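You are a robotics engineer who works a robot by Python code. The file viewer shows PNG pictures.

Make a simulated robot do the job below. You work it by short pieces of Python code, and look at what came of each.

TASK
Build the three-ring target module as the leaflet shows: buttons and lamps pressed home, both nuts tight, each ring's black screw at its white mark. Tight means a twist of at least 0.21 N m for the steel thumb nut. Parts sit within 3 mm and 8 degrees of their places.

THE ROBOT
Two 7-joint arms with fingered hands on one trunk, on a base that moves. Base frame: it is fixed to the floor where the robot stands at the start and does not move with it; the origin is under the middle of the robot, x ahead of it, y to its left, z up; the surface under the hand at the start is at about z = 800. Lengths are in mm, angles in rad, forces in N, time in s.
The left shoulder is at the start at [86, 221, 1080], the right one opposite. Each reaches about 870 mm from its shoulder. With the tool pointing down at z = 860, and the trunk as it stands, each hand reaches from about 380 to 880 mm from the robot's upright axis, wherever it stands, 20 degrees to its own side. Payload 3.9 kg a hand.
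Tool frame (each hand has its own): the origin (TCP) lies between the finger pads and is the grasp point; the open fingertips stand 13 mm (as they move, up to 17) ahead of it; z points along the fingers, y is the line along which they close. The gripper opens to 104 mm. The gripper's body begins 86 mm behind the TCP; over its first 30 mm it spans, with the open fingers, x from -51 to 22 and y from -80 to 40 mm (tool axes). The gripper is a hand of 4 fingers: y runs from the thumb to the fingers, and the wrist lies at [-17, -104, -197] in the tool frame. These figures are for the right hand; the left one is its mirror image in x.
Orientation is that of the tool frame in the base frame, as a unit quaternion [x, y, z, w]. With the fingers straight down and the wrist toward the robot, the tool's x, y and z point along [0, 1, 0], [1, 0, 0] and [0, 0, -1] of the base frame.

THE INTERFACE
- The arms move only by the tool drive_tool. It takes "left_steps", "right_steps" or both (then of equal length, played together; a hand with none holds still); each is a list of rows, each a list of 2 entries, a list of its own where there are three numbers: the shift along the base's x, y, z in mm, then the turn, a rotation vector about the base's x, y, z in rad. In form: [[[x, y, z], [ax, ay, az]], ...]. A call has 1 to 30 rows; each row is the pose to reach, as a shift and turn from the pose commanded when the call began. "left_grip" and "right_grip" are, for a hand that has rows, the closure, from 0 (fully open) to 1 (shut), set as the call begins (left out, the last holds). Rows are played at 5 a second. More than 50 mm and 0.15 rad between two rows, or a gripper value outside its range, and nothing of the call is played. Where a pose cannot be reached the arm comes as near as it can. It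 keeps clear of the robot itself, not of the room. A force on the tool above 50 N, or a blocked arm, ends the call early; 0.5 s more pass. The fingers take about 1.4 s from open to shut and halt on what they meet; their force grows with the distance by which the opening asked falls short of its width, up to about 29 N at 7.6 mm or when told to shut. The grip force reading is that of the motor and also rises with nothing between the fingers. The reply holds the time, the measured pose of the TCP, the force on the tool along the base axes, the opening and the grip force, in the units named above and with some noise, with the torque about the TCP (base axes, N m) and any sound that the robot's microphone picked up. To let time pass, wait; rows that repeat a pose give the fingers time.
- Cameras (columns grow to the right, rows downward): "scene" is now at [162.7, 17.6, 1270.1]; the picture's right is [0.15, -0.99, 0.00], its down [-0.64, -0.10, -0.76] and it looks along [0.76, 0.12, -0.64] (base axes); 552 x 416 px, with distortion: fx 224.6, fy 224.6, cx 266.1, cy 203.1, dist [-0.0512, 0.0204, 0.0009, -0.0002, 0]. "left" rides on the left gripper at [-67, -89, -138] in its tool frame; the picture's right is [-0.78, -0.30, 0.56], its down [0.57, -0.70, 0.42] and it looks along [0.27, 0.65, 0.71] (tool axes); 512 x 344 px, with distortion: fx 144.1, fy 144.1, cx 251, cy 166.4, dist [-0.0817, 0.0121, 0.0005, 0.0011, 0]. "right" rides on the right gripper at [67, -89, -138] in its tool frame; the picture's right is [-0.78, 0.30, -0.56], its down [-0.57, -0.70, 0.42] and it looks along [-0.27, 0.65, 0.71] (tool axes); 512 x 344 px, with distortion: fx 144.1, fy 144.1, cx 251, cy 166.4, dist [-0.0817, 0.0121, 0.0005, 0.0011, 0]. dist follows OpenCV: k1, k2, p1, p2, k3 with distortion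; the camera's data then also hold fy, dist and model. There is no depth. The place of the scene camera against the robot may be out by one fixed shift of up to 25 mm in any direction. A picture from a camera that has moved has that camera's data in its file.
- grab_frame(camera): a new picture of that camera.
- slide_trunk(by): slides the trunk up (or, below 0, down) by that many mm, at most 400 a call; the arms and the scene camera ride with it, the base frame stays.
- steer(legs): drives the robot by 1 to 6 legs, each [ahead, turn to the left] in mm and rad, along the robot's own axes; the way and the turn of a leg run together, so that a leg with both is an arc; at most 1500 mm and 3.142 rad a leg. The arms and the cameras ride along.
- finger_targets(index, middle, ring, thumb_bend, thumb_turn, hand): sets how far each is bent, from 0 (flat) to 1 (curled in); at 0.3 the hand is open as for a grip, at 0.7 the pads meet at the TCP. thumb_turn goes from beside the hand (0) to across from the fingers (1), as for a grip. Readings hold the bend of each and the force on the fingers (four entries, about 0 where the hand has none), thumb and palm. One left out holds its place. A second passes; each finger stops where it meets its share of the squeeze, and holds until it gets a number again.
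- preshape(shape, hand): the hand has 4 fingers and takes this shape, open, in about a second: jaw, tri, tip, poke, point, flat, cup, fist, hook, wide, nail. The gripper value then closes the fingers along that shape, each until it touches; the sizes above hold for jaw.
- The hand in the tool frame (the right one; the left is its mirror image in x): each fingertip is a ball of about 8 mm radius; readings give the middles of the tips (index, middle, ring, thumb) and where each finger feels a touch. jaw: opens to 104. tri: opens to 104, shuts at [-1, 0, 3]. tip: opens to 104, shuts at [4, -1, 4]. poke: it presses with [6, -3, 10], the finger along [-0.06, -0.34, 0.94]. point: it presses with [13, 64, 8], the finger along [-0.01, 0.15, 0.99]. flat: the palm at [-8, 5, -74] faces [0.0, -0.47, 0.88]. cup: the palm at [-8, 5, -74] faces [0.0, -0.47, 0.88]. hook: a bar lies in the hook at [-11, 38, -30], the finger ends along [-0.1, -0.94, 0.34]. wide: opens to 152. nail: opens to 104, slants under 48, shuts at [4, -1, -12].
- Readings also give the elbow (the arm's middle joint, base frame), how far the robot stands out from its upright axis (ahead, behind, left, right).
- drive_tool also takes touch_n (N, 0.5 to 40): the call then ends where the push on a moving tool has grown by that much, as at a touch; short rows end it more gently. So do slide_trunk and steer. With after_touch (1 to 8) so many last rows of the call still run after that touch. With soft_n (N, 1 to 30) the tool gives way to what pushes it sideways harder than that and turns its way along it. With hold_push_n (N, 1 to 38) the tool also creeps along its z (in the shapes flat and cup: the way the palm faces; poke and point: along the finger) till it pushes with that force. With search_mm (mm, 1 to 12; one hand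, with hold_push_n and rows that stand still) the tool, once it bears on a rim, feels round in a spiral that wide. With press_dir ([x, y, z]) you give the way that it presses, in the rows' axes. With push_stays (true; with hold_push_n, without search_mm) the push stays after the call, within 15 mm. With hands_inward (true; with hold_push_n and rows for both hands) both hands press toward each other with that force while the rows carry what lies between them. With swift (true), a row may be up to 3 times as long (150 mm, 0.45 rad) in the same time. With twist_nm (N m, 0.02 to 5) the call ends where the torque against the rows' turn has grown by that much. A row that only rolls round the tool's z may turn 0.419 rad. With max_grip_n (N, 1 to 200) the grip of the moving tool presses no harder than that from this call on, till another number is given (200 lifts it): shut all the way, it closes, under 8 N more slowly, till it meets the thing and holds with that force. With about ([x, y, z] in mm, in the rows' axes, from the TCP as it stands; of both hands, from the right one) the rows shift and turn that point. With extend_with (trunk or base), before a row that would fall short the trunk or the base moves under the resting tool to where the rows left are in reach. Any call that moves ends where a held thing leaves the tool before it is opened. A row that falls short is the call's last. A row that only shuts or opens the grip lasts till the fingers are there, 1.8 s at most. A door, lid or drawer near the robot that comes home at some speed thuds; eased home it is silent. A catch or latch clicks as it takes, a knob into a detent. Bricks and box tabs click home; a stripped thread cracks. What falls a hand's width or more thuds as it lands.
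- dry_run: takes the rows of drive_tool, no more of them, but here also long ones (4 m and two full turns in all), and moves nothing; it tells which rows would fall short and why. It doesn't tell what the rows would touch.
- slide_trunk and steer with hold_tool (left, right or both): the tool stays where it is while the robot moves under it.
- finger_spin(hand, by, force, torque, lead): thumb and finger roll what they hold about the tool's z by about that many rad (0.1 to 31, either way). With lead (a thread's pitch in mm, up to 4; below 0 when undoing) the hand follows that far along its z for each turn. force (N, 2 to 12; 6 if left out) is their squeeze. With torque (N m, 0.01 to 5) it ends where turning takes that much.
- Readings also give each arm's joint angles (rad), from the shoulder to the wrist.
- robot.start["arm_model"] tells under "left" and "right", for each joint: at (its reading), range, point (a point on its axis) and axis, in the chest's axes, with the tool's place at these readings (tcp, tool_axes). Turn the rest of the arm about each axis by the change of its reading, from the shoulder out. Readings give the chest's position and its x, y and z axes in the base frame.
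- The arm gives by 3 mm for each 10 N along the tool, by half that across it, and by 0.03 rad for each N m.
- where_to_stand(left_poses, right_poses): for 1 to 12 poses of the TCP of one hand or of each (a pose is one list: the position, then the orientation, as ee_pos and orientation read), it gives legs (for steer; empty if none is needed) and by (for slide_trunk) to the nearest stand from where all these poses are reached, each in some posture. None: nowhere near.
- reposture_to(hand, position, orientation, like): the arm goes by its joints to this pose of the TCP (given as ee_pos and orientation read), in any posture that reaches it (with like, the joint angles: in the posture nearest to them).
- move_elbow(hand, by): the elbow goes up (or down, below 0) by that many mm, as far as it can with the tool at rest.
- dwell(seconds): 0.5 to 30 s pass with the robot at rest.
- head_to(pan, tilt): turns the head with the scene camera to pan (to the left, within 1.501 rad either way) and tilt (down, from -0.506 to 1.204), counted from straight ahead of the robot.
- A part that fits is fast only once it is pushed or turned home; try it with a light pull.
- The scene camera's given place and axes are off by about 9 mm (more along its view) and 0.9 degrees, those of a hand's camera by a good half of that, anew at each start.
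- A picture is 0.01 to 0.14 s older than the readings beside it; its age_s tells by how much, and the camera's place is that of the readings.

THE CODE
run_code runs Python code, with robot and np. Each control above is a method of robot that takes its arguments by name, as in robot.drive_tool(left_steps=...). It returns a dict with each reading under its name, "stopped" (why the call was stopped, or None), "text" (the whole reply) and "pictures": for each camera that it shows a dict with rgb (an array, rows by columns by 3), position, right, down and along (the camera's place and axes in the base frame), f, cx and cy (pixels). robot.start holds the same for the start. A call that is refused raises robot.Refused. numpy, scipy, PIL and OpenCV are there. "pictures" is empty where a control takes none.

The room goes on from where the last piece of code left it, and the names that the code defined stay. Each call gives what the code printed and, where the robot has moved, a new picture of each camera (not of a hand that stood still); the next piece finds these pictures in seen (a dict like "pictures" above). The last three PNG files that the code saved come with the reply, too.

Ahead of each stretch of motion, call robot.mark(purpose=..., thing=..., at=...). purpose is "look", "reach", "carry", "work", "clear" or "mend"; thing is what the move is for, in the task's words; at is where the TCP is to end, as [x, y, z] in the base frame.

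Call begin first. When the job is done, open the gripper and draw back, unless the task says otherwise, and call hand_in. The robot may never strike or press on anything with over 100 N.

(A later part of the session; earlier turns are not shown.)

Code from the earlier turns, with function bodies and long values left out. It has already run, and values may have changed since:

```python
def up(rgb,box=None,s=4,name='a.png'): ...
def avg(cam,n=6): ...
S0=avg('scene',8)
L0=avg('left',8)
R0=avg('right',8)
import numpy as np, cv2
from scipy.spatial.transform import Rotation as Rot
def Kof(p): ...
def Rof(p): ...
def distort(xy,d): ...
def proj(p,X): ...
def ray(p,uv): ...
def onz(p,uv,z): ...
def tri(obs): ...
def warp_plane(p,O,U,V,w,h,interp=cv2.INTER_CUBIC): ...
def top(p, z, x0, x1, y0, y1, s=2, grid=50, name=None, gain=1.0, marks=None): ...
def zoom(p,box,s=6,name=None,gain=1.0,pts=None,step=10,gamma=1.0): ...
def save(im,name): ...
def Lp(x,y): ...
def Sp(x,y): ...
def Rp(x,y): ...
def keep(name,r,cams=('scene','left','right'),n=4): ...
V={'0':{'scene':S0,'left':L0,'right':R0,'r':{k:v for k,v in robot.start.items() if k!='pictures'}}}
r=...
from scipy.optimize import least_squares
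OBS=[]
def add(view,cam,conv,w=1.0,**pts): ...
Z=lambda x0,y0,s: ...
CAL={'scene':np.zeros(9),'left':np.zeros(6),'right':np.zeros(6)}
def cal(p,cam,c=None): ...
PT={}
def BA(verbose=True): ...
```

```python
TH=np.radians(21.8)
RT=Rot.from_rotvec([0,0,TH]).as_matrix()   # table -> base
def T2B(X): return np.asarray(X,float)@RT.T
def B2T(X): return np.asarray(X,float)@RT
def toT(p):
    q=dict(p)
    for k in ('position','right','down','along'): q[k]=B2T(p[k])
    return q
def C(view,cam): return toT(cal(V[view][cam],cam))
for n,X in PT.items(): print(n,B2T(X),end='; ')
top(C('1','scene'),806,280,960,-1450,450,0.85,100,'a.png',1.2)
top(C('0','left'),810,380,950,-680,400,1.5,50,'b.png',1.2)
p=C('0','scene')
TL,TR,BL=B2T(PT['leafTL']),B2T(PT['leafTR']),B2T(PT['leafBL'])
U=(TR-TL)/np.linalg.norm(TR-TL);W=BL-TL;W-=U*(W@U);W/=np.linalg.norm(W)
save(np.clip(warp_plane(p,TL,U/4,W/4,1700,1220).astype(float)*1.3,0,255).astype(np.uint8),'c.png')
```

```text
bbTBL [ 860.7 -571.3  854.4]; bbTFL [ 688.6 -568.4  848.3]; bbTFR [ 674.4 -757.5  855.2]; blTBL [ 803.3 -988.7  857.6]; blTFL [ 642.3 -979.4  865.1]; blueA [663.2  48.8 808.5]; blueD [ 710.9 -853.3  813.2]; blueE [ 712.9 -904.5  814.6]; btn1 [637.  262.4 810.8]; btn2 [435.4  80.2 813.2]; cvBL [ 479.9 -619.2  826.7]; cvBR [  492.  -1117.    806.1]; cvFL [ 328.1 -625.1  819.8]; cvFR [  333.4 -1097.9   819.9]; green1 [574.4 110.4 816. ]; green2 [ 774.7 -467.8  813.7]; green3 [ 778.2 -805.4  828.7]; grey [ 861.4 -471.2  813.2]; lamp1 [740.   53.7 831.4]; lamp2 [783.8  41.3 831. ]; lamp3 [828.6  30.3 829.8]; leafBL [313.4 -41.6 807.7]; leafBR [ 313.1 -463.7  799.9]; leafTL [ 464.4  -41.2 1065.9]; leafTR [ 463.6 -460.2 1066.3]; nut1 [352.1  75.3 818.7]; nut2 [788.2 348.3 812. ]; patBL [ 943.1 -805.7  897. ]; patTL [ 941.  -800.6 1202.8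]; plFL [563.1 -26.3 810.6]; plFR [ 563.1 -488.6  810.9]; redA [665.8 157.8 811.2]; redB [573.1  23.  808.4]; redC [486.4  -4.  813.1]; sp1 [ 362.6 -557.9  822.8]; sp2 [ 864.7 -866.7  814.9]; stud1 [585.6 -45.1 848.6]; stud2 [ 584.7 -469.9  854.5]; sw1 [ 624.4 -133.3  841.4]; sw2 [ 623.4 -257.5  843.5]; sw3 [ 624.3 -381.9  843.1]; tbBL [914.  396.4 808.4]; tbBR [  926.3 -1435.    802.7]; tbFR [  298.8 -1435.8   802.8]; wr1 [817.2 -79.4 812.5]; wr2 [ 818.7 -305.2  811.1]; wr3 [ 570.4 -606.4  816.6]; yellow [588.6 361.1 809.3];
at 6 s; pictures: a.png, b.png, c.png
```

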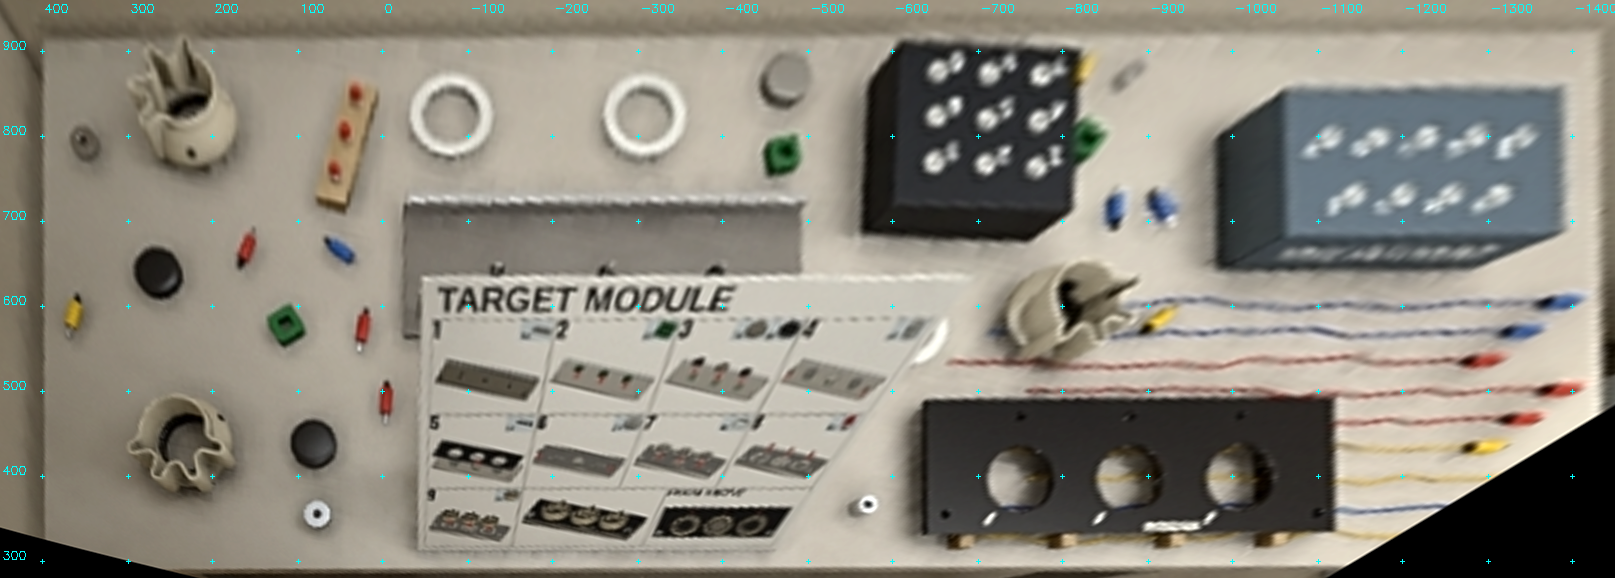

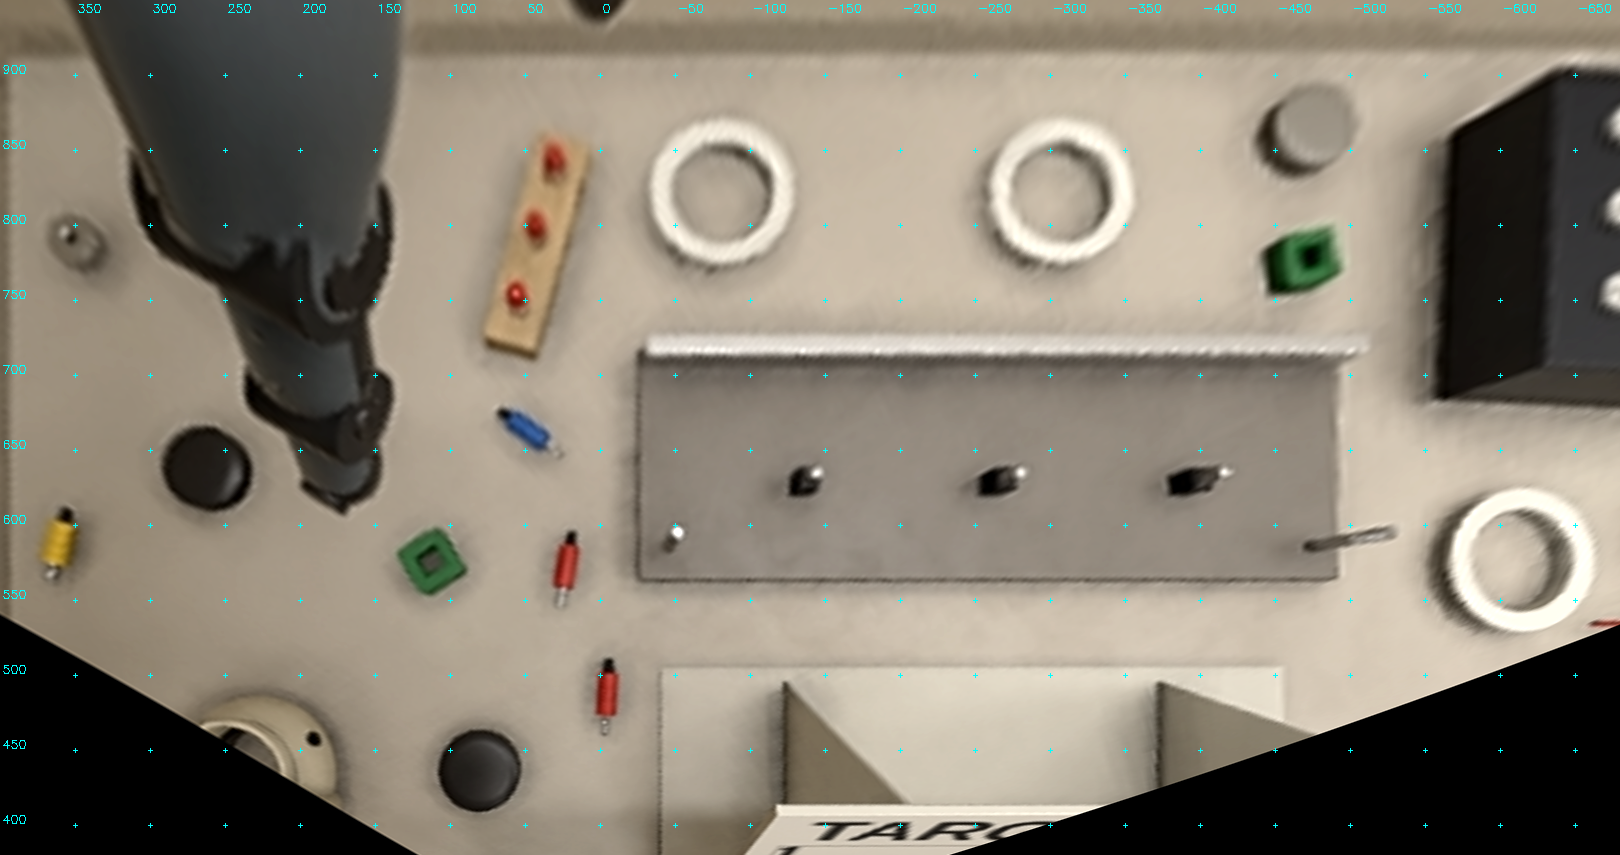

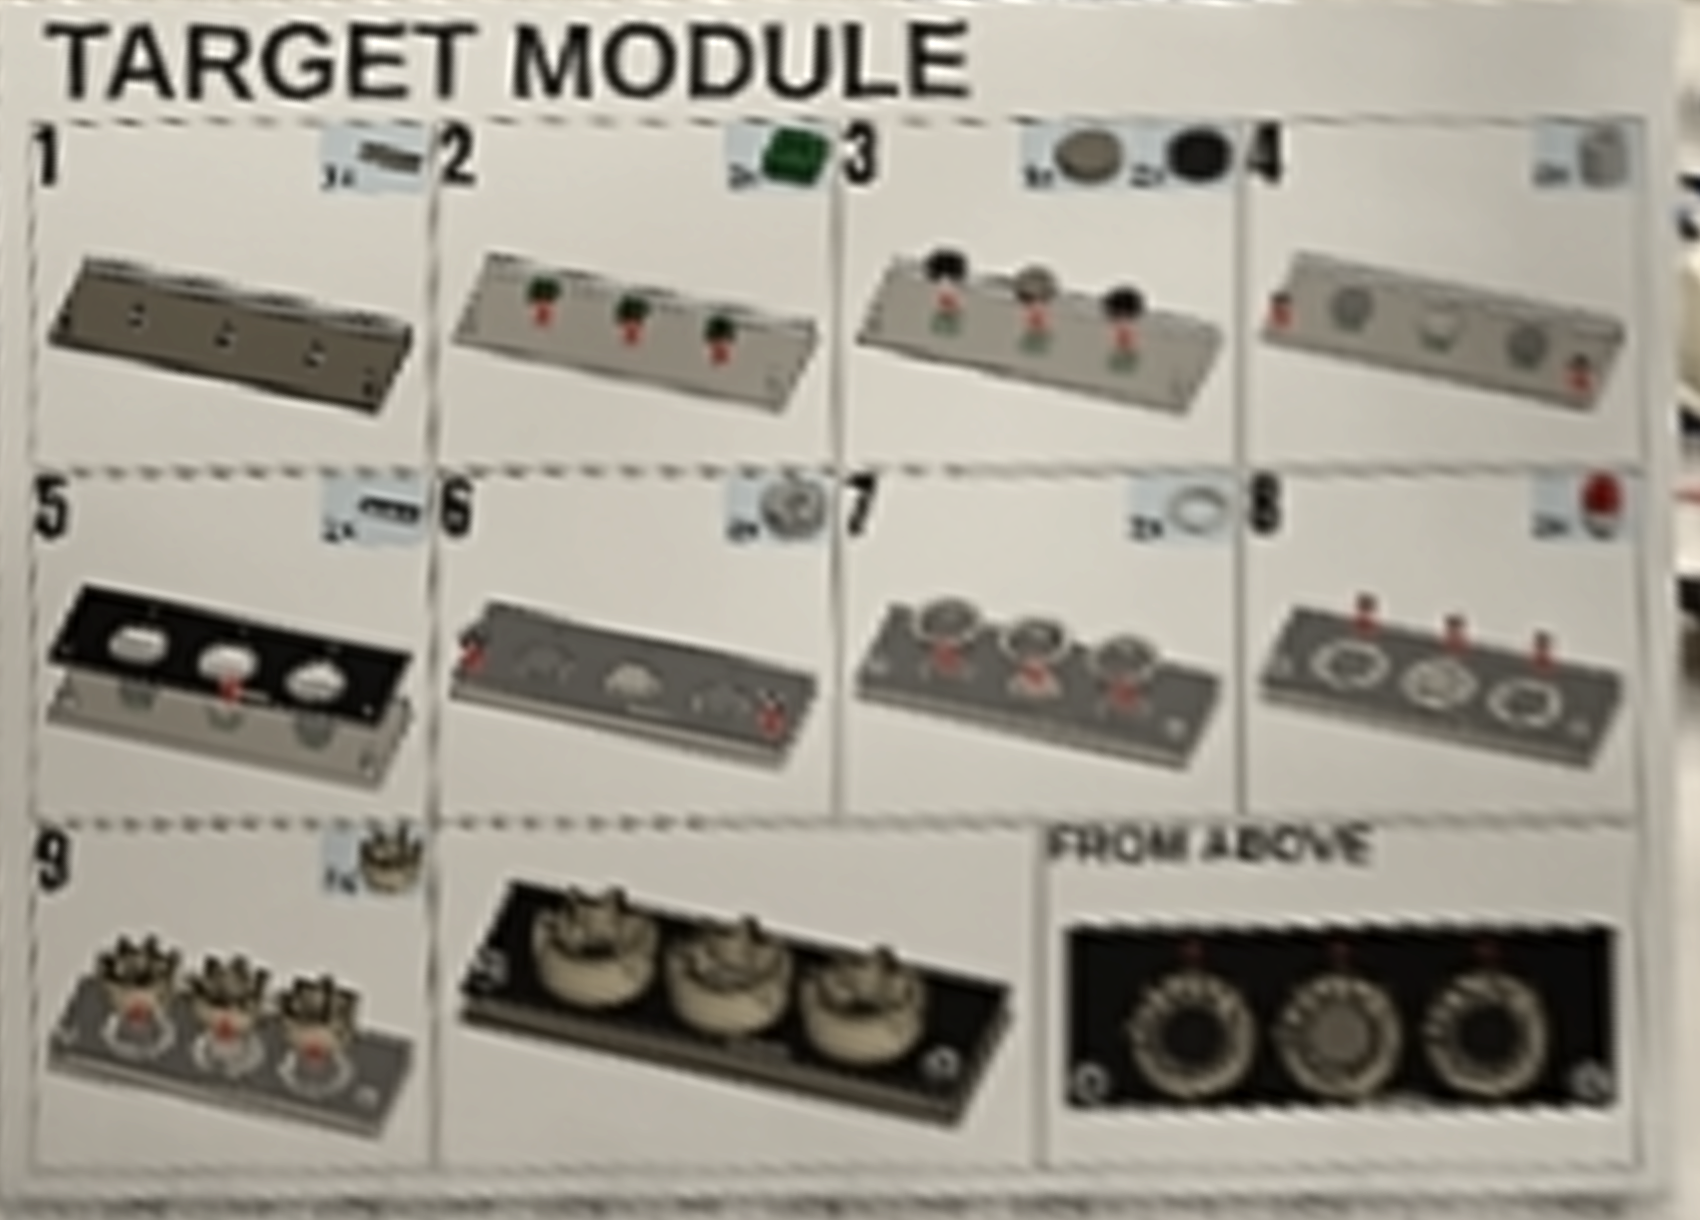

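```python
kin = r'''
AM=robot.start['arm_model']
def _rod(a,t):
    K=np.array([[0,-a[2],a[1]],[a[2],0,-a[0]],[-a[1],a[0],0]]);return np.eye(3)+np.sin(t)*K+(1-np.cos(t))*K@K
ARM={}
for h in ('left','right'):
    m=AM[h]; ax=np.array(m['axis']); ax/=np.linalg.norm(ax,axis=1,keepdims=True)
    Rt=np.array(m['tool_axes']).T; u_,s_,vt_=np.linalg.svd(Rt)
    ARM[h]=dict(at=np.array(m['at']),rng=np.array(m['range']),pt=np.array(m['point']),ax=ax,tcp=np.array(m['tcp']),R=u_@vt_)
def fk(h,q):
    A=ARM[h];R=np.eye(3);t=np.zeros(3);P=[];W=[]
    for i in range(7):
        P.append(R@A['pt'][i]+t);W.append(R@A['ax'][i])
        Ri=_rod(A['ax'][i],q[i]-A['at'][i]); t=R@(A['pt'][i]-Ri@A['pt'][i])+t; R=R@Ri
    return R@A['tcp']+t,R@A['R'],np.array(P),np.array(W)
def Rz(a): return _rod(np.array([0,0,1.]),a)
def jac(p,P,W): return np.vstack([np.cross(W,p-P).T/300.,W.T])
def ik(h,p,R,q0,it=40,null=None,tol=1e-4):
    q=np.array(q0,float);A=ARM[h]
    for k in range(it):
        pp,RR,P,W=fk(h,q)
        e=np.concatenate([(p-pp)/300.,Rot.from_matrix(R@RR.T).as_rotvec()])
        if np.abs(e).max()<tol and (null is None or k>15): break
        J=jac(pp,P,W); free=np.ones(7,bool)
        for _ in range(3):
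            Jf=J*free; Ji=Jf.T@np.linalg.inv(Jf@Jf.T+1e-4*np.eye(6)); dq=Ji@e
            if null is not None and k<it-8: dq=dq+(np.eye(7)-Ji@Jf)@(null(q)*free)
            bad=((q+dq<A['rng'][:,0])&(q<=A['rng'][:,0]+1e-6))|((q+dq>A['rng'][:,1])&(q>=A['rng'][:,1]-1e-6))
            if not (bad&free).any(): break
            free&=~bad
        n=np.abs(dq).max()
        if n>0.3: dq*=0.3/n
        q=np.clip(q+dq,A['rng'][:,0],A['rng'][:,1])
    pp,RR,P,W=fk(h,q)
    return q,np.linalg.norm(p-pp)+300*np.linalg.norm(Rot.from_matrix(R@RR.T).as_rotvec())
R_DOWN=np.array([[0,1,0],[1,0,0],[0,0,-1.]]).T
def Rtool(yaw,tx=0,ty=0):
    # yaw (deg) of the tool's y from +u ; tilts about the tool's x, y
    return Rz(np.radians(yaw))@R_DOWN@Rot.from_rotvec([np.radians(tx),0,0]).as_matrix()@Rot.from_rotvec([0,np.radians(ty),0]).as_matrix()
'''
open('kin.py','w').write(kin); exec(kin)
def overlay(view,h,name,rads=(55,45,45,35)):
    r=V[view]['r']; p=cal(V[view]['scene'],'scene')
    Rc=np.array(r['chest axes']).T; c=np.array(r['chest position'])
    tcp,R,P,W=fk(h,r[h+'_joint angles']); P=P@Rc.T+c
    print(h,tcp@Rc.T+c,r[h+'_ee_pos'],P[3],r[h+'_elbow'])
    im=cv2.resize(p['rgb'],None,fx=2,fy=2)
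    for a,b,col in ((P[1],P[3],(255,0,0)),(P[3],P[5],(0,255,0)),(P[5],P[6],(0,255,255))):
        d=(b-a)/np.linalg.norm(b-a)
        for t in np.linspace(0,1,12):
            x=a+t*(b-a); n=np.cross(d,x-p['position']); n/=np.linalg.norm(n)
            for rr in (-60,-40,0,40,60):
                uv=proj(p,x+rr*n)*2
                if np.all(np.isfinite(uv)) and np.abs(uv).max()<3000: cv2.circle(im,(int(uv[0]),int(uv[1])),3 if rr==0 else 2,col,-1)
    for t in r[h+'_fingertips']:
        X=np.array(r[h+'_ee_pos'])+Rot.from_quat(r[h+'_orientation']).apply(t); uv=proj(p,X)*2
        cv2.circle(im,(int(uv[0]),int(uv[1])),2,(255,255,0),-1)
    save(im,name)
overlay('2','right','a.png');overlay('1','left','b.png')
for h in ARM:
    P=ARM[h]['pt']; print(np.linalg.norm(P[3]-P[1]),np.linalg.norm(P[5]-P[3]))
# left wall: corner line
for v,uv in (('0',Sp(190,430)),('0',Sp(262,527)),('1',Sp(192,435)),('1',Sp(372,725))):
    p=C(v,'scene'); d=ray(p,uv); t=(942-p['position'][0])/d[0]; print(p['position']+t*d)
top(toT(cal(V['1']['right'],'right')),250,-350,400,-450,450,1,50,'c.png',1.5)
```

```text
right [ 540.2 -275.  1422.4] [540.3, -275.9, 1424.1] [ 245.4 -463.9 1377.1] [245.5, -464.4, 1375.9]
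left [ 548.6  261.1 1403.6] [548.7, 261.6, 1403.5] [ 289.   421.6 1318.8] [286.8, 422.0, 1316.5]
290.69327477600854 352.11527941854496
290.6583733526354 352.657284059184
[942.  447.4 930.2]
[942.  434.1 804.5]
[ 942.   448.1 1225.4]
[942.  444.3 745.4]
at 6 s; pictures: a.png, b.png, c.png
```

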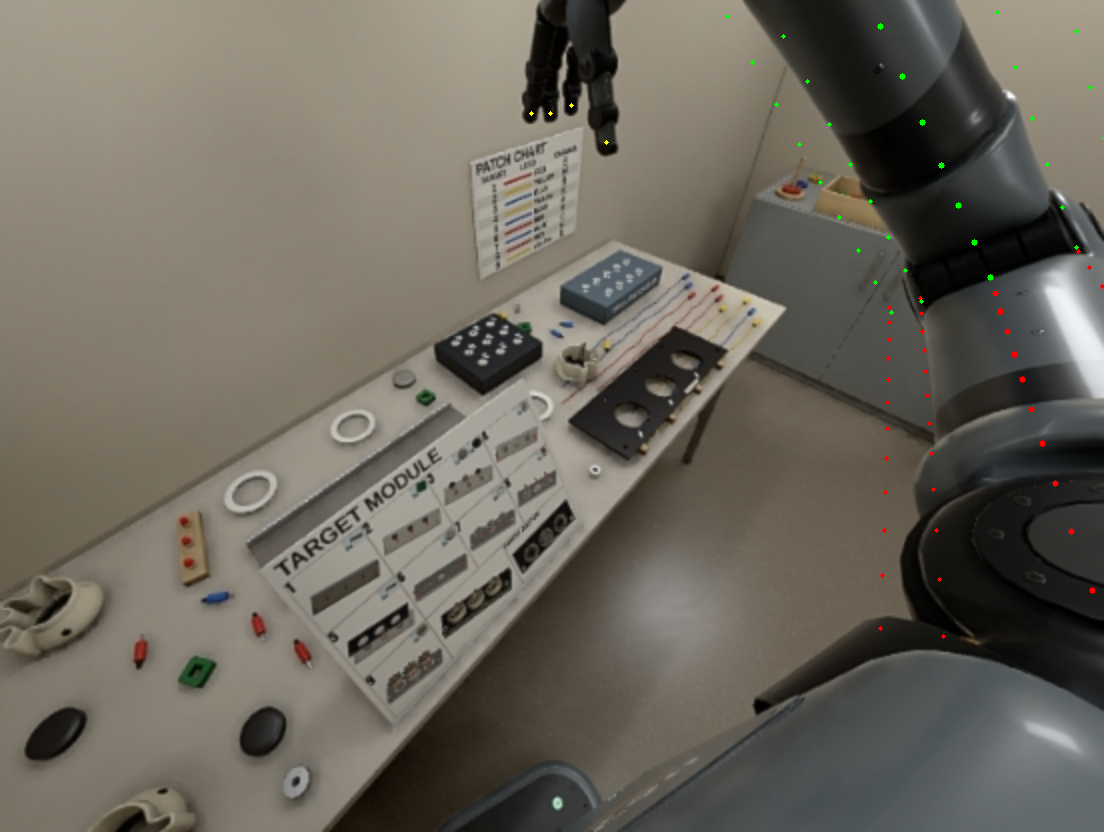

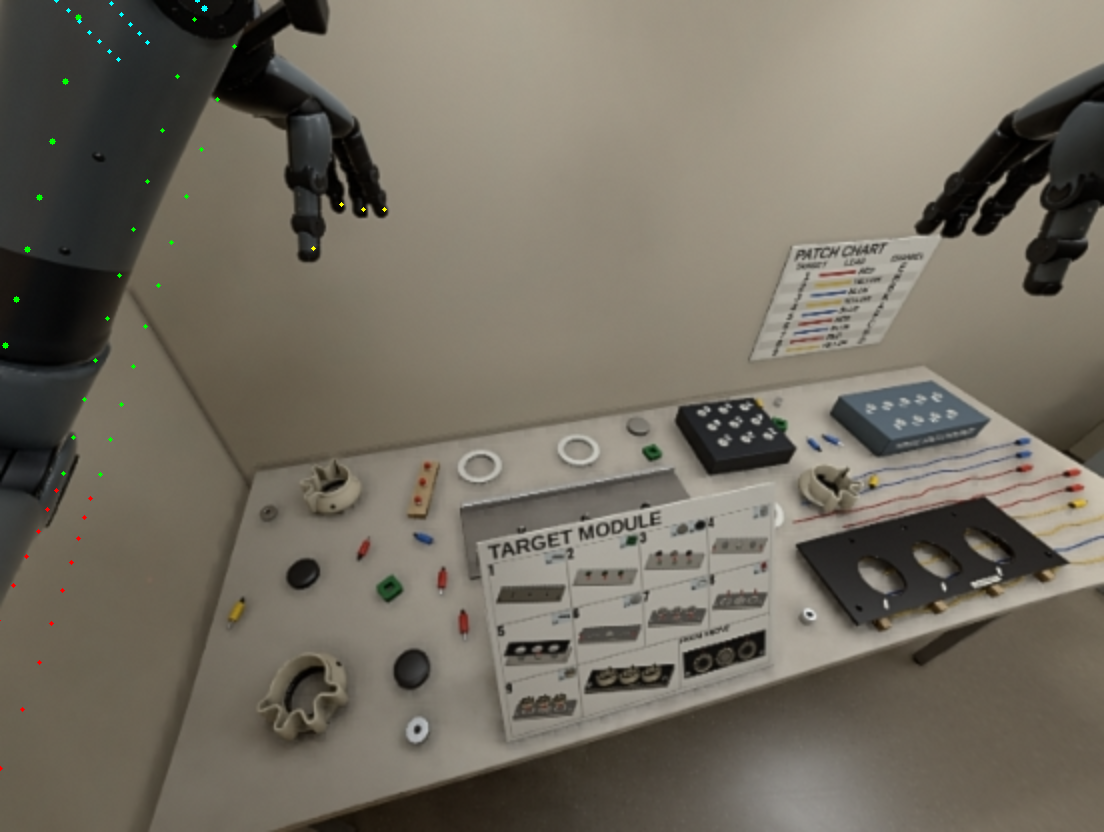

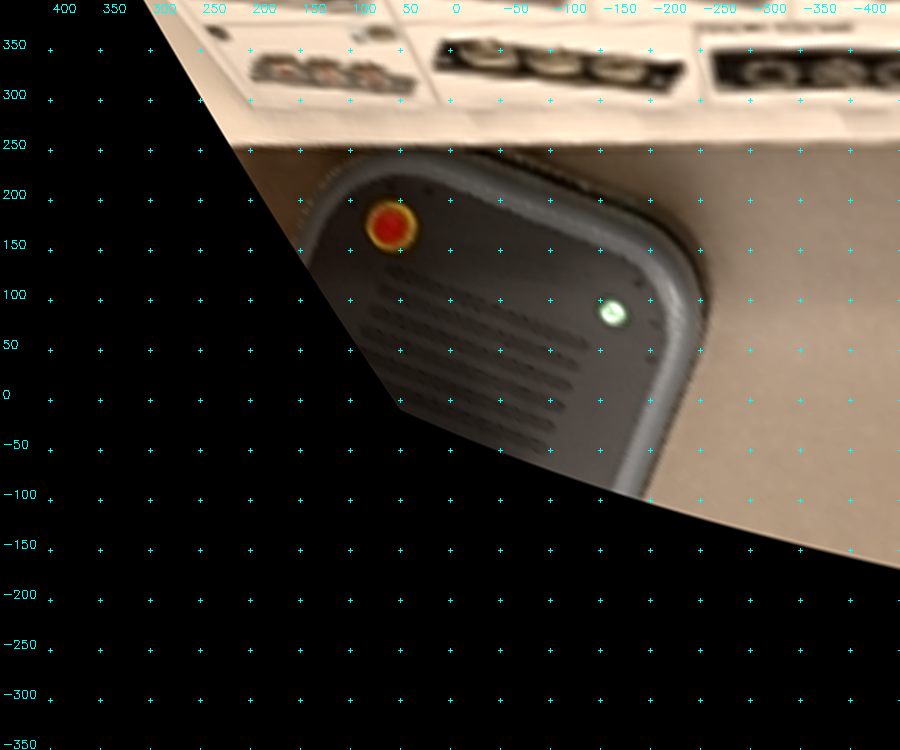

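```python
col = r'''
from scipy.spatial import cKDTree
ZT=804.
def _leaf():
    pts=[]
    for t in np.linspace(0,1,31):
        for v in np.linspace(-463,-40,43):
            pts.append([313+t*153,v,805+t*263])
    for v in (-122,-372):
        a=np.array([497,v,808.]);b=np.array([440,v,1020.]);c=np.array([320,v,808.])
        for s in np.linspace(0,1,20):
            for t in np.linspace(0,1-s,10): pts.append(a+s*(b-a)+t*(c-a))
    return np.array(pts)
LEAF=cKDTree(_leaf())
def body_spheres(h,tcp,R,P):
    S=[]
    for t in np.linspace(0.2,1,6): S.append([*(P[1]+t*(P[3]-P[1])),56])
    for t in np.linspace(0,1,14): S.append([*(P[3]+t*(P[5]-P[3])),50])
    m=1 if h=='right' else -1
    for x,y,z,r in ((-17,-80,-165,42),(-17,-55,-135,42),(-15,-30,-105,45),(-12,5,-85,42),(67,-92,-142,28),(0,-55,-45,20),(-12,50,-45,38)):
        S.append([*(tcp+R@np.array([m*x,y,z])),r])
    return np.array(S)
def chestT(st):  # st=(u,v,heading(rad, table frame),chest z)
    return np.array([st[0],st[1],st[3]],float),Rz(st[2])
def clear(h,q,st):
    c,Rc=chestT(st); tcp,R,P,W=fk(h,q)
    S=body_spheres(h,Rc@tcp+c,Rc@R,P@Rc.T+c)
    d=(LEAF.query(S[:,:3])[0]-S[:,3]).min()
    w=min((442-S[:,1]-S[:,3]).min(),(940-S[:,0]-S[:,3]).min())
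    tb=(S[:20,2]-S[:20,3]).min()-880
    return d,w,tb
def margin(h,q):
    r=ARM[h]['rng']; return np.minimum(q-r[:,0],r[:,1]-q).min()
def swivel(h,q):
    _,_,P,_=fk(h,q); a=P[5]-P[1]; a/=np.linalg.norm(a); e=P[3]-P[1]; e-=a*(e@a)
    dn=np.array([0,0,-1.]);dn-=a*(dn@a);dn/=np.linalg.norm(dn); out=np.cross(a,dn)*(1 if h=='left' else -1)
    return np.degrees(np.arctan2(e@out,e@dn))
def family(h,pT,RT_,st,q0=None,step=0.12):
    c,Rc=chestT(st); p=Rc.T@(np.array(pT,float)-c); R=Rc.T@RT_
    seeds=[q0] if q0 is not None else [np.array([0.6,0.9,-0.2,1.2,1.0,-1.0,0.7]),ARM[h]['at'],np.array([0.9,1.2,-0.8,1.0,1.0,-0.6,-0.5])]
    for s in seeds:
        q,e=ik(h,p,R,s,it=60)
        if e<1: break
    if e>=1: return []
    out=[q]
    for sg in (1,-1):
        qq=q.copy(); prev=None
        for k in range(40):
            pp,RR,P,W=fk(h,qq); n=np.linalg.svd(jac(pp,P,W))[2][-1]
            if prev is None: n=n*np.sign(n[2])*sg
            elif n@prev<0: n=-n
            prev=n; q2=qq+step*n
            if margin(h,q2)<0: break
            qq,e=ik(h,p,R,q2,it=6)
            if e>1: break
            out.append(qq)
    return sorted(out,key=lambda q:swivel(h,q))
def report(name,h,pT,R_,st,need=25):
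    F=family(h,pT,R_,st)
    if not F: print('%-10s %-5s unreachable'%(name,h)); return None
    ok=[q for q in F if min(clear(h,q,st))>need and margin(h,q)>0.1]
    if not ok: print('%-10s %-5s no clear posture, best'%(name,h),np.round(max((clear(h,q,st) for q in F),key=min))); return None
    sw=[swivel(h,q) for q in ok]; q=ok[len(ok)//2]
    print('%-10s %-5s swivel %4.0f..%4.0f  mid q'%(name,h,min(sw),max(sw)),np.round(q,1),'clear',np.round(clear(h,q,st)))
    return q
'''
open('col.py','w').write(col); exec(col)
print(swivel('left',ARM['left']['at']),swivel('right',ARM['right']['at']))
KP=[('green1','left',(574,110,815),-57),('sw1','left',(624,-133,822),-90),('sw2','left',(624,-257,822),-90),('sw2','right',(624,-257,822),90),('sw3','right',(624,-382,822),90),
('green2','right',(775,-468,815),80),('green3','right',(778,-805,815),-30),('btn1','left',(637,262,815),20),('btn2','left',(435,80,815),-30),('grey','right',(861,-471,815),30),
('sp1','right',(363,-558,820),60),('sp2','right',(865,-867,820),-10),('stud1','left',(585,-45,830),-60),('stud2','right',(585,-470,830),60),
('cover0','right',(405,-857,825),0),('cover1','right',(638,-257,835),0),('cover1','left',(638,-257,835),0),('nut2','left',(788,348,815),25),('nut1','left',(352,75,815),-20),('lamp3','left',(829,30,835),-10),('wr2','right',(819,-305,815),50),('creamB','left',(810,220,830),10),('creamC','right',(575,-750,830),0)]
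for st in ((200,-257,0,1330),(200,-480,0,1330)):
    print('stand',st)
    for n,h,p,y in KP: report(n,h,p,Rtool(y),st)
```

```text
44.16010999304185 60.58030721954676
stand (200, -257, 0, 1330)
green1     left  swivel  -95.. 141  mid q [-0.3  0.9 -0.1  1.8  1.4 -0.9 -1.1] clear [171. 185.  82.]
sw1        left  swivel   42.. 139  mid q [ 0.8  1.  -1.5  1.8  1.6 -0.5 -0.9] clear [ 92. 210.  89.]
sw2        left  swivel   69.. 120  mid q [ 1.2  0.7 -2.1  1.5 -0.3  0.2  1.3] clear [ 79. 249.  89.]
sw2        right swivel   64.. 120  mid q [ 1.2  0.7 -2.1  1.5 -0.3  0.2  1.3] clear [ 73. 249.  89.]
sw3        right swivel   31.. 139  mid q [ 0.8  1.  -1.5  1.8  1.6 -0.5 -0.9] clear [ 96. 249.  89.]
green2     right swivel -122.. 135  mid q [ 0.5  0.5 -0.4  1.1  1.2 -1.2 -1.3] clear [ 74. 107.  82.]
green3     right swivel -112.. 142  mid q [ 0.3  0.8 -0.5  1.1  0.5 -0.6  0.8] clear [185.  87.  82.]
btn1       left  swivel -107.. 141  mid q [-0.3  0.9 -0.2  1.6  0.4 -0.6  0.8] clear [217. 114.  82.]
btn2       left  swivel   19.. 114  mid q [-0.9  1.  -0.2  2.2  0.8 -0.4 -0.3] clear [100. 211.  82.]
grey       right no clear posture, best [66. -8. 81.]
sp1        right swivel   28.. 141  mid q [-0.9  1.3 -0.4  2.  -0.7  0.3  1. ] clear [ 34. 504.  87.]
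sp2        right unreachable
stud1      left  swivel   11.. 114  mid q [ 0.4  1.3 -1.3  1.7 -1.1  0.2  1.9] clear [ 46. 153.  97.]
stud2      right swivel    6.. 114  mid q [ 0.4  1.3 -1.3  2.1  0.8 -0.3 -0. ] clear [ 53. 282.  96.]
cover0     right swivel  -81.. 138  mid q [-0.4  0.2  0.9  1.7  1.  -1.2 -1. ] clear [233. 447.  92.]
cover1     right no clear posture, best [ 23. 214. 102.]
cover1     left  no clear posture, best [ 23. 214. 102.]
nut2       left  no clear posture, best [183.  24.  82.]
nut1       left  swivel   46..  51  mid q [-1.  -0.2  0.3  2.3  0.9 -1.1 -1.3] clear [ 82. 265.  82.]
lamp3      left  no clear posture, best [101.  22. 102.]
wr2        right swivel   44.. 120  mid q [ 1.1  0.6 -1.8  1.2  1.2 -0.2  0.3] clear [128.  42.  81.]
creamB     left  swivel -120.. 125  mid q [ 0.4  1.  -0.9  1.2  0.7 -0.5  0.7] clear [196.  45.  97.]
creamC     right swivel -100.. 114  mid q [-0.6  1.  -0.1  1.8  0.8 -0.5  0.2] clear [201. 277.  97.]
stand (200, -480, 0, 1330)
green1     left  swivel -104.. 147  mid q [ 0.   1.   0.   0.9  1.7 -1.3 -1.7] clear [ 84. 185.  82.]
sw1        left  swivel -106.. 143  mid q [ 0.5  1.3 -1.   1.5  2.1 -0.9 -1.7] clear [ 31. 249.  89.]
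sw2        left  swivel  101.. 141  mid q [ 1.   1.2 -1.7  1.8  2.2 -0.5 -1.4] clear [ 66. 249.  89.]
sw2        right swivel   26.. 147  mid q [ 1.3  0.  -2.   1.2  1.5 -0.2  0. ] clear [ 73. 249.  88.]
sw3        right swivel  -16.. 116  mid q [ 1.2  0.4 -1.9  1.3 -0.9  0.3  2. ] clear [103. 249.  89.]
green2     right swivel  -30.. 139  mid q [ 0.8  0.4 -1.1  1.1  1.4 -0.8 -0.8] clear [211. 107.  82.]
green3     right swivel  -28.. 139  mid q [ 0.3  0.8 -0.9  1.5  0.1 -1.   1.5] clear [314.  87.  82.]
btn1       left  unreachable
btn2       left  swivel  -24.. 138  mid q [-0.6  0.5  0.6  1.6  1.4 -1.2 -1.3] clear [100. 245.  82.]
grey       right no clear posture, best [174.  -8.  81.]
sp1        right swivel  -22..  82  mid q [-0.3  1.1 -1.3  2.2 -0.4 -0.5  0.6] clear [ 34. 504.  86.]
sp2        right no clear posture, best [237. -10.  86.]
stud1      left  swivel -104.. 141  mid q [-0.1  1.3 -0.5  1.6  2.  -0.7 -1.4] clear [ 39. 282.  97.]
stud2      right swivel  -30.. 130  mid q [ 0.6  0.8 -1.5  1.9  0.3 -0.6  0.6] clear [ 53. 282.  96.]
cover0     right swivel   32.. 173  mid q [-0.8  1.6 -0.6  2.  -1.2 -0.5  2.5] clear [309. 447.  92.]
cover1     right no clear posture, best [ 16. 214. 102.]
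cover1     left  no clear posture, best [ 14. 214. 102.]
nut2       left  unreachable
nut1       left  swivel  -22.. 140  mid q [-0.7  0.3  0.8  1.7  1.3 -1.3 -1.4] clear [ 82. 265.  82.]
lamp3      left  no clear posture, best [ 27.  22. 102.]
wr2        right unreachable
creamB     left  unreachable
creamC     right swivel  -13.. 137  mid q [-0.2  1.1 -0.8  2.1 -0.2 -0.7  1.4] clear [201. 277.  97.]
at 6 s; pictures: none, as the robot has not moved
```

```python
mot = r'''
from scipy.spatial.transform import Slerp
LAST={'r':None}
HIST=[]
def note(r):
    d={k:v for k,v in r.items() if k!='pictures'}
    if 'left_ee_pos' in d: LAST['r']=d; HIST.append((d,{c:{k:v for k,v in p.items() if k!='rgb'} for c,p in r.get('pictures',{}).items()}))
    return r
def stand(r=None):
    r=r or LAST['r']; c=B2T(r['chest position']); return (c[0],c[1],r['robot x, y, heading'][2]-TH,c[2])
MOUNT={}
def pose(h,exact=True):
    # TCP pose in table axes
    if exact and h in MOUNT:
        p=robot.grab_frame(camera=h)['pictures'][h]
        R=Rof(p).T@MOUNT[h][1].T; return B2T(p['position']-R@MOUNT[h][0]),RT.T@R
    r=LAST['r']; return B2T(r[h+'_ee_pos']),RT.T@Rot.from_quat(r[h+'_orientation']).as_matrix()
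def ypr(R):
    yaw=np.degrees(np.arctan2(R[1,1],R[0,1])); t=np.degrees(Rot.from_matrix(Rtool(yaw).T@R).as_rotvec())
    return np.array([yaw,t[0],t[1]])
def path(p0,R0,wps,v=42.,w=0.12,rc=60.,ease=True,n=None):
    P=[np.array(p0,float)]+[np.array(a,float) for a,b in wps]; Rs=[R0]+[b for a,b in wps]
    Rr=Rot.from_matrix(np.array(Rs))
    L=[max(np.linalg.norm(P[i+1]-P[i]),(Rr[i+1]*Rr[i].inv()).magnitude()*v/w,1e-3) for i in range(len(P)-1)]
    s=np.concatenate([[0],np.cumsum(L)]); sl=Slerp(s,Rr); P=np.array(P)
    def at(x): return np.array([np.interp(x,s,P[:,k]) for k in range(3)])
    def sm(x):
        d=min(rc,x,s[-1]-x)
        if len(P)==2 or d<1e-6: return at(x),sl(np.clip(x,0,s[-1])).as_matrix()
        xs=np.clip(np.linspace(x-d,x+d,15),0,s[-1])
        return np.mean([at(y) for y in xs],0),sl(xs).mean().as_matrix()
    if n is None:
        n=max(1,int(np.ceil(s[-1]/v+(1.6 if ease and s[-1]>0.6*v else 0))))
    st=np.ones(n)
    if ease and n>=3: st[0]=0.5; st[-1]=0.3; st[-2]=0.7 if n>3 else 0.9
    xs=np.cumsum(st)/st.sum()*s[-1]
    return [sm(x) for x in xs]
def rows_of(p0,R0,poses):
    return [[T2B(p-p0).tolist(),T2B(Rot.from_matrix(R@R0.T).as_rotvec()).tolist()] for p,R in poses]
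def simulate(h,poses,q=None,st=None,verbose=True):
    st=st or stand(); c,Rc=chestT(st); q=np.array(LAST['r'][h+'_joint angles']) if q is None else q
    out=[]
    for p,R in poses:
        q,e=ik(h,Rc.T@(p-c),Rc.T@R,q); out.append((q,e,clear(h,q,st),swivel(h,q),margin(h,q)))
    if verbose:
        print('sim',h,len(poses),'rows: ik err %.1f'%max(o[1] for o in out),'min clear leaf/wall/table',np.round(np.min([o[2] for o in out],0)),'swivel',np.round([o[3] for o in out][::max(1,len(out)//6)]+[out[-1][3]]),'margin %.2f'%min(o[4] for o in out),'q end',np.round(out[-1][0],2).tolist())
    return out
def brief(h,r=None,exact=True):
    r=r or LAST['r']; p,R=pose(h,exact); q=np.array(r[h+'_joint angles'])
    print(h,'t',r['t'],'T',p,'ypr',ypr(R),'F',B2T(r[h+'_ft_force']),'M',np.round(B2T(r[h+'_torque']),2).tolist(),'gap',r[h+'_finger_gap'],'gf',r[h+'_finger_force'],r[h+'_finger forces'])
    print('   q',np.round(q,2).tolist(),'swivel %.0f'%swivel(h,q),'clear',np.round(clear(h,q,stand(r))),'chest z',r['chest position'][2],'tips',r[h+'_fingertips'])
    if r.get('stopped'): print('   STOPPED:',r['stopped'])
    known=('left_','right_','t:','trunk travel','robot x','stands out','chest ','head pan')
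    for l in r['text'].split('\n'):
        if not l.startswith(known) or 'touch' in l: print('   >',l)
def move(h,wps,grip=None,go=True,v=42.,w=0.12,rc=60.,ease=True,n=None,hold=0,minclear=10,quiet=False,**kw):
    p0,R0=pose(h); poses=path(p0,R0,wps,v,w,rc,ease,n); poses+= [poses[-1]]*hold
    o=simulate(h,poses,verbose=not quiet)
    rows=rows_of(p0,R0,poses)
    if not go:
        print(robot.dry_run(**{h+'_steps':rows[:30]})['text']); return o
    assert len(rows)<=30,len(rows)
    assert min(x[2][0] for x in o)>minclear,'leaflet'
    a={h+'_steps':rows}; 
    if grip is not None: a[h+'_grip']=float(grip)
    r=note(robot.drive_tool(**a,**kw)); brief(h); return r
def mark(purpose,thing,pT): robot.mark(purpose=purpose,thing=thing,at=np.round(T2B(pT),1).tolist())
def snap(name,cams,n=5):
    out=V.setdefault(name,{})
    for c in cams:
        out[c]=avg(c,n if c!='scene' else 2); out[c]['heading']=LAST['r']['robot x, y, heading'][2]
    out['r']=LAST['r']; return out
'''
open('mot.py','w').write(mot); exec(mot)
LAST['r']=V['2']['r']
for h in ('left','right'):
    a=[];b=[]
    for v in ('0','1'):
        r=V[v]['r'];p=V[v][h]; R=Rot.from_quat(r[h+'_orientation']).as_matrix()
        a.append(R.T@(p['position']-np.array(r[h+'_ee_pos']))); b.append(R.T@Rof(p).T)
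    print(h,a,np.round(b[0],4).tolist(),np.round(b[1],4).tolist(),V['0']['r'][h+'_orientation'])
print(stand(), pose('left'))
o=move('left',[((574,110,960),Rtool(-56))],go=False)
p=C('2','scene')
for uv in ((900,1230),(1000,1160),(1200,1040),(1400,978),(1130,1055)):
    d=ray(cal(V['2']['scene'],'scene'),Sp(*uv)); c=cal(V['2']['scene'],'scene')['position']
    print([np.round(c+d*(z-c[2])/d[2]) for z in (1450,1400,1300,1200)])
```

```text
left [array([ -67.3,  -88.4, -138.1]), array([ -68.6,  -89.3, -138.2])] [[-0.7775, 0.5709, 0.2638], [-0.2959, -0.7022, 0.6475], [0.555, 0.4254, 0.7149]] [[-0.7763, 0.5723, 0.2641], [-0.297, -0.7017, 0.6476], [0.556, 0.4243, 0.7148]] [0.707, 0.707, 0.0, 0.0]
right [array([  68.3,  -88.8, -137.6]), array([  66.4,  -89.8, -137.2])] [[-0.7762, -0.5723, -0.2646], [0.297, -0.7021, 0.6472], [-0.5561, 0.4237, 0.7149]] [[-0.7753, -0.5735, -0.2646], [0.2974, -0.7011, 0.6481], [-0.5572, 0.4238, 0.7141]] [0.707, 0.707, 0.0, 0.0]
(np.float64(1.2812918944541694), np.float64(0.24143545971138103), np.float64(-0.37948177693476387), np.float64(1373.0)) (array([ 606.4,   39.3, 1403.9]), array([[ 0.4,  0.9,  0. ],
       [ 0.9, -0.4,  0. ],
       [ 0. ,  0. , -1. ]]))
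sim left 13 rows: ik err 0.0 min clear leaf/wall/table [151.  17. 224.] swivel [44. 45. 45. 46. 48. 50. 51. 51.] margin 0.03 q end [-0.12, 0.76, -0.13, 1.97, 0.92, -1.04, -0.32]
every row is in reach
left fingertips at the last pose, as now bent (base frame): [[533.0, 271.0, 957.0], [547.0, 289.0, 956.0], [560.0, 309.0, 960.0], [441.0, 348.0, 959.0]]
[array([ 132.,  -45., 1450.]), array([ 130.,  -51., 1400.]), array([ 125.,  -63., 1300.]), array([ 120.,  -74., 1200.])]
[array([ 132.,  -57., 1450.]), array([ 130.,  -70., 1400.]), array([ 125.,  -95., 1300.]), array([ 120., -121., 1200.])]
[array([ 131.,  -83., 1450.]), array([ 127., -112., 1400.]), array([ 121., -168., 1300.]), array([ 114., -225., 1200.])]
[array([ 124., -110., 1450.]), array([ 117., -154., 1400.]), array([ 103., -242., 1300.]), array([  89., -330., 1200.])]
[array([ 133.,  -75., 1450.]), array([ 131.,  -99., 1400.]), array([ 127., -146., 1300.]), array([ 124., -193., 1200.])]
at 6 s; pictures: scene
```

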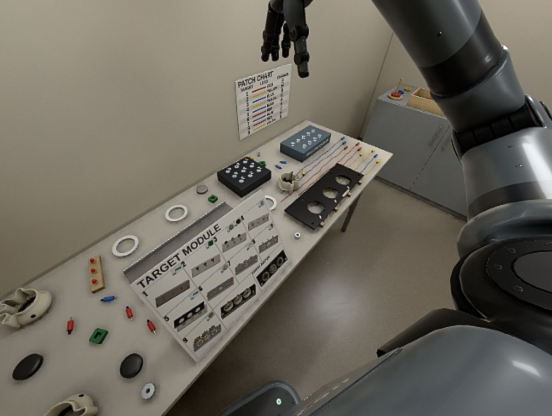

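```python
Rm={}
MOUNT['left']=(np.array([-67.3,-89,-137.8]),np.array([[-0.7763,0.5720,0.2645],[-0.2968,-0.7018,0.6476],[0.5560,0.4243,0.7147]]))
MOUNT['right']=(np.array([67.3,-89,-137.8]),np.array([[-0.7763,-0.5720,-0.2645],[0.2968,-0.7018,0.6476],[-0.5560,0.4243,0.7147]]))
for h in MOUNT:
    u_,s_,vt_=np.linalg.svd(MOUNT[h][1]); MOUNT[h]=(MOUNT[h][0],u_@vt_)
print(pose('right'),pose('right',False))
tgt=B2T([520,-250,1270])
mark('reach','green guide',tgt)
r=move('right',[(tgt,Rtool(70-21.8))],v=45,w=0.14)
snap('3',['right'])
zoom(V['3']['right'],(0,0,512,344),3,'a.png',gain=1.3,step=20)
```

```text
(array([ 398.2, -457.4, 1423.6]), array([[ 0.4,  0.9,  0. ],
       [ 0.9, -0.4, -0. ],
       [-0. ,  0. , -1. ]])) (array([ 399.2, -456.8, 1424.1]), array([[ 0.4,  0.9,  0. ],
       [ 0.9, -0.4,  0. ],
       [ 0. ,  0. , -1. ]]))
sim right 11 rows: ik err 0.0 min clear leaf/wall/table [211. 456. 342.] swivel [60. 59. 58. 57. 56. 55. 55. 54. 53. 53. 53. 53.] margin 0.21 q end [0.56, 1.05, -0.01, 1.98, 1.7, -1.66, -0.44]
right t 8.2 T [ 389.8 -426.8 1271.2] ypr [48.1 -0.4  0.1] F [ 0.1 -0.1 -0.7] M [0.01, 0.03, -0.02] gap 103.7 gf 0.0 [0.0, 0.0, 0.1, 0.0, 0.0, 0.0]
   q [0.55, 1.07, -0.03, 1.98, 1.71, -1.62, -0.46] swivel 55 clear [211. 469. 353.] chest z 1381.2 tips [[11.6, 58.3, 2.8], [-10.8, 59.4, 4.3], [-34.5, 59.4, -0.4], [-0.3, -60.3, 1.0]]
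   > right joints allow a turn about the tool's z of: [3.665, -2.618]
at 8 s; pictures: scene, right, a.png
```

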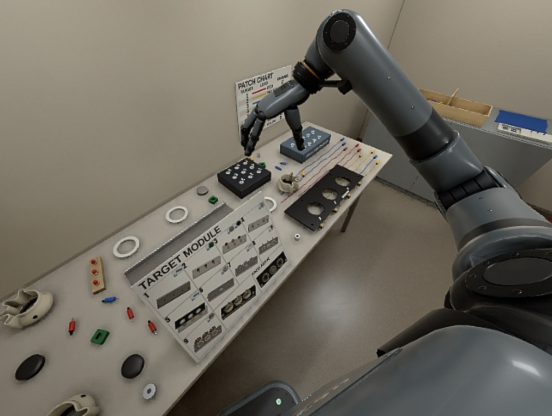

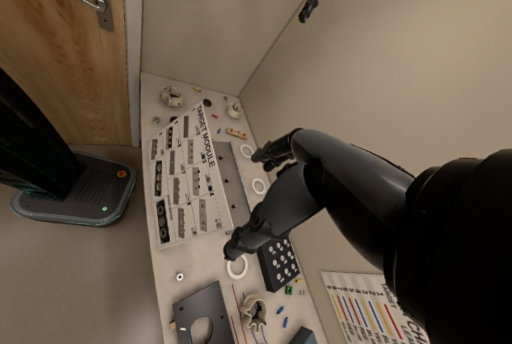

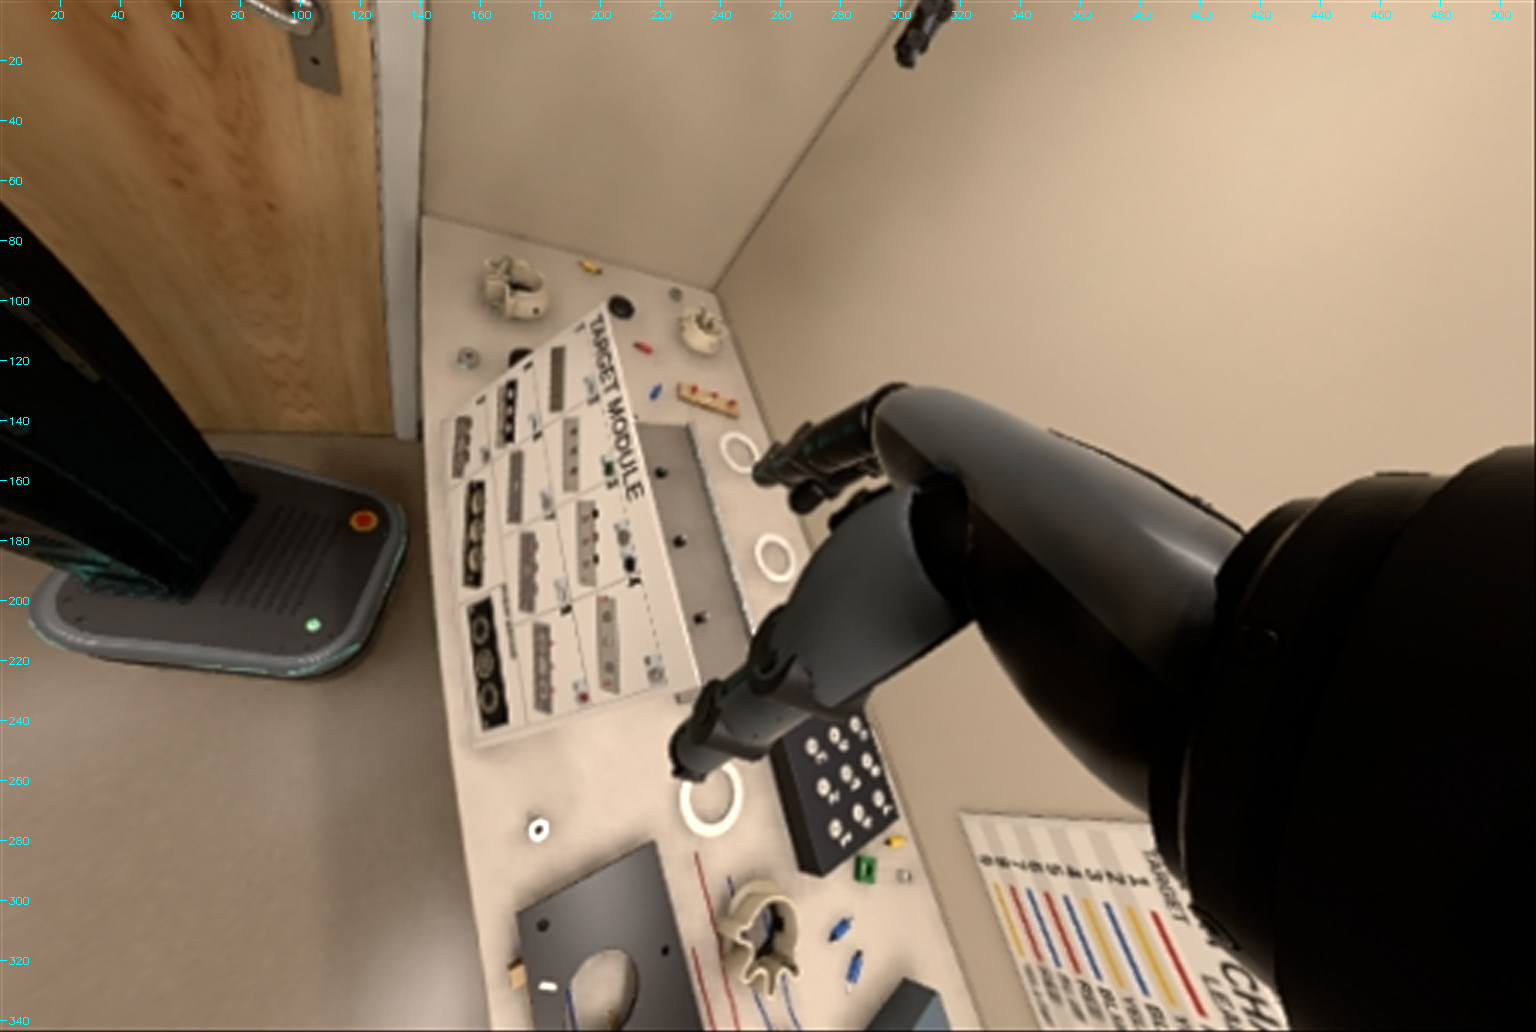

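```python
p=cal(V['3']['right'],'right')
for uv in ((0,67),(40,110),(78,162)):
    d=ray(p,uv); print([np.round(p['position']+d*(y-p['position'][1])/d[1]) for y in (0,100)])
mark('reach','green guide',(760,-29,1410))
r=note(robot.steer(legs=[[0,-0.85],[200,0],[184,1.2295]]))
print(r['text']); print(stand())
r=note(robot.head_to(pan=0.3,tilt=1.0))
snap('4',['scene','left','right'])
zoom(V['4']['scene'],(0,0,552,416),3,'a.png',gain=1.2,step=20,pts=[proj(cal(V['4']['scene'],'scene'),X) for X in PT.values()])
```

```text
[array([  55.,    0., 1018.]), array([-65., 100., 893.])]
[array([ 54.,   0., 901.]), array([-67., 100., 739.])]
[array([ 47.,   0., 576.]), array([-75., 100., 311.])]
t: 15.2
left_ee_pos: [726.0, 242.5, 1404.6]
left_orientation: [0.569, 0.822, 0.0, 0.0]
left_ft_force: [0.1, -0.2, -0.2]
left_torque: [0.03, -0.02, -0.01]
left_finger_gap: 103.7
left_finger_force: 0.0
left_shape: jaw
left_bend: [0.3, 0.3, 0.3, 0.3, 0.98]
left_finger forces: [0.0, 0.0, 0.1, 0.0, 0.0, 0.0]
left_fingertips: [[-12.3, 59.3, 3.2], [11.3, 59.8, 4.4], [35.2, 60.2, 0.0], [0.3, -59.9, 0.0]]
left_joint angles: [0.888, 0.949, -0.096, 2.072, 1.028, -2.0, 0.726]
left_elbow: [420.7, 301.4, 1319.5]
right_ee_pos: [876.8, -246.8, 1270.0]
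right_orientation: [-0.002, 1.0, 0.001, -0.001]
right_ft_force: [-0.1, 0.5, 0.3]
right_torque: [0.02, 0.0, 0.0]
right_finger_gap: 103.7
right_finger_force: 0.0
right_shape: jaw
right_bend: [0.3, 0.3, 0.3, 0.3, 0.98]
right_finger forces: [0.0, 0.1, 0.1, 0.1, 0.0, 0.0]
right_fingertips: [[11.6, 58.3, 2.8], [-10.8, 59.4, 4.3], [-34.5, 59.4, -0.4], [-0.3, -60.3, 1.0]]
right_joint angles: [0.548, 1.075, -0.035, 1.979, 1.705, -1.62, -0.452]
right_elbow: [665.4, -551.0, 1291.6]
trunk travel left (down, up): [-834.0, 106.0]
robot x, y, heading: [299.8, -192.7, 0.357]
stands out: [624.0, 235.0, 502.0, 543.0]
chest position: [302.9, -194.3, 1381.9]
chest axes: [[0.9367, 0.35, 0.0003], [-0.35, 0.9367, 0.0006], [0.0, -0.0007, 1.0]]
head pan, tilt: [-0.449, 0.798]
(np.float64(209.08158651481807), np.float64(-292.89211355112764), np.float64(-0.023481776934763887), np.float64(1381.9))
at 17 s; pictures: scene, right, left, a.png
```

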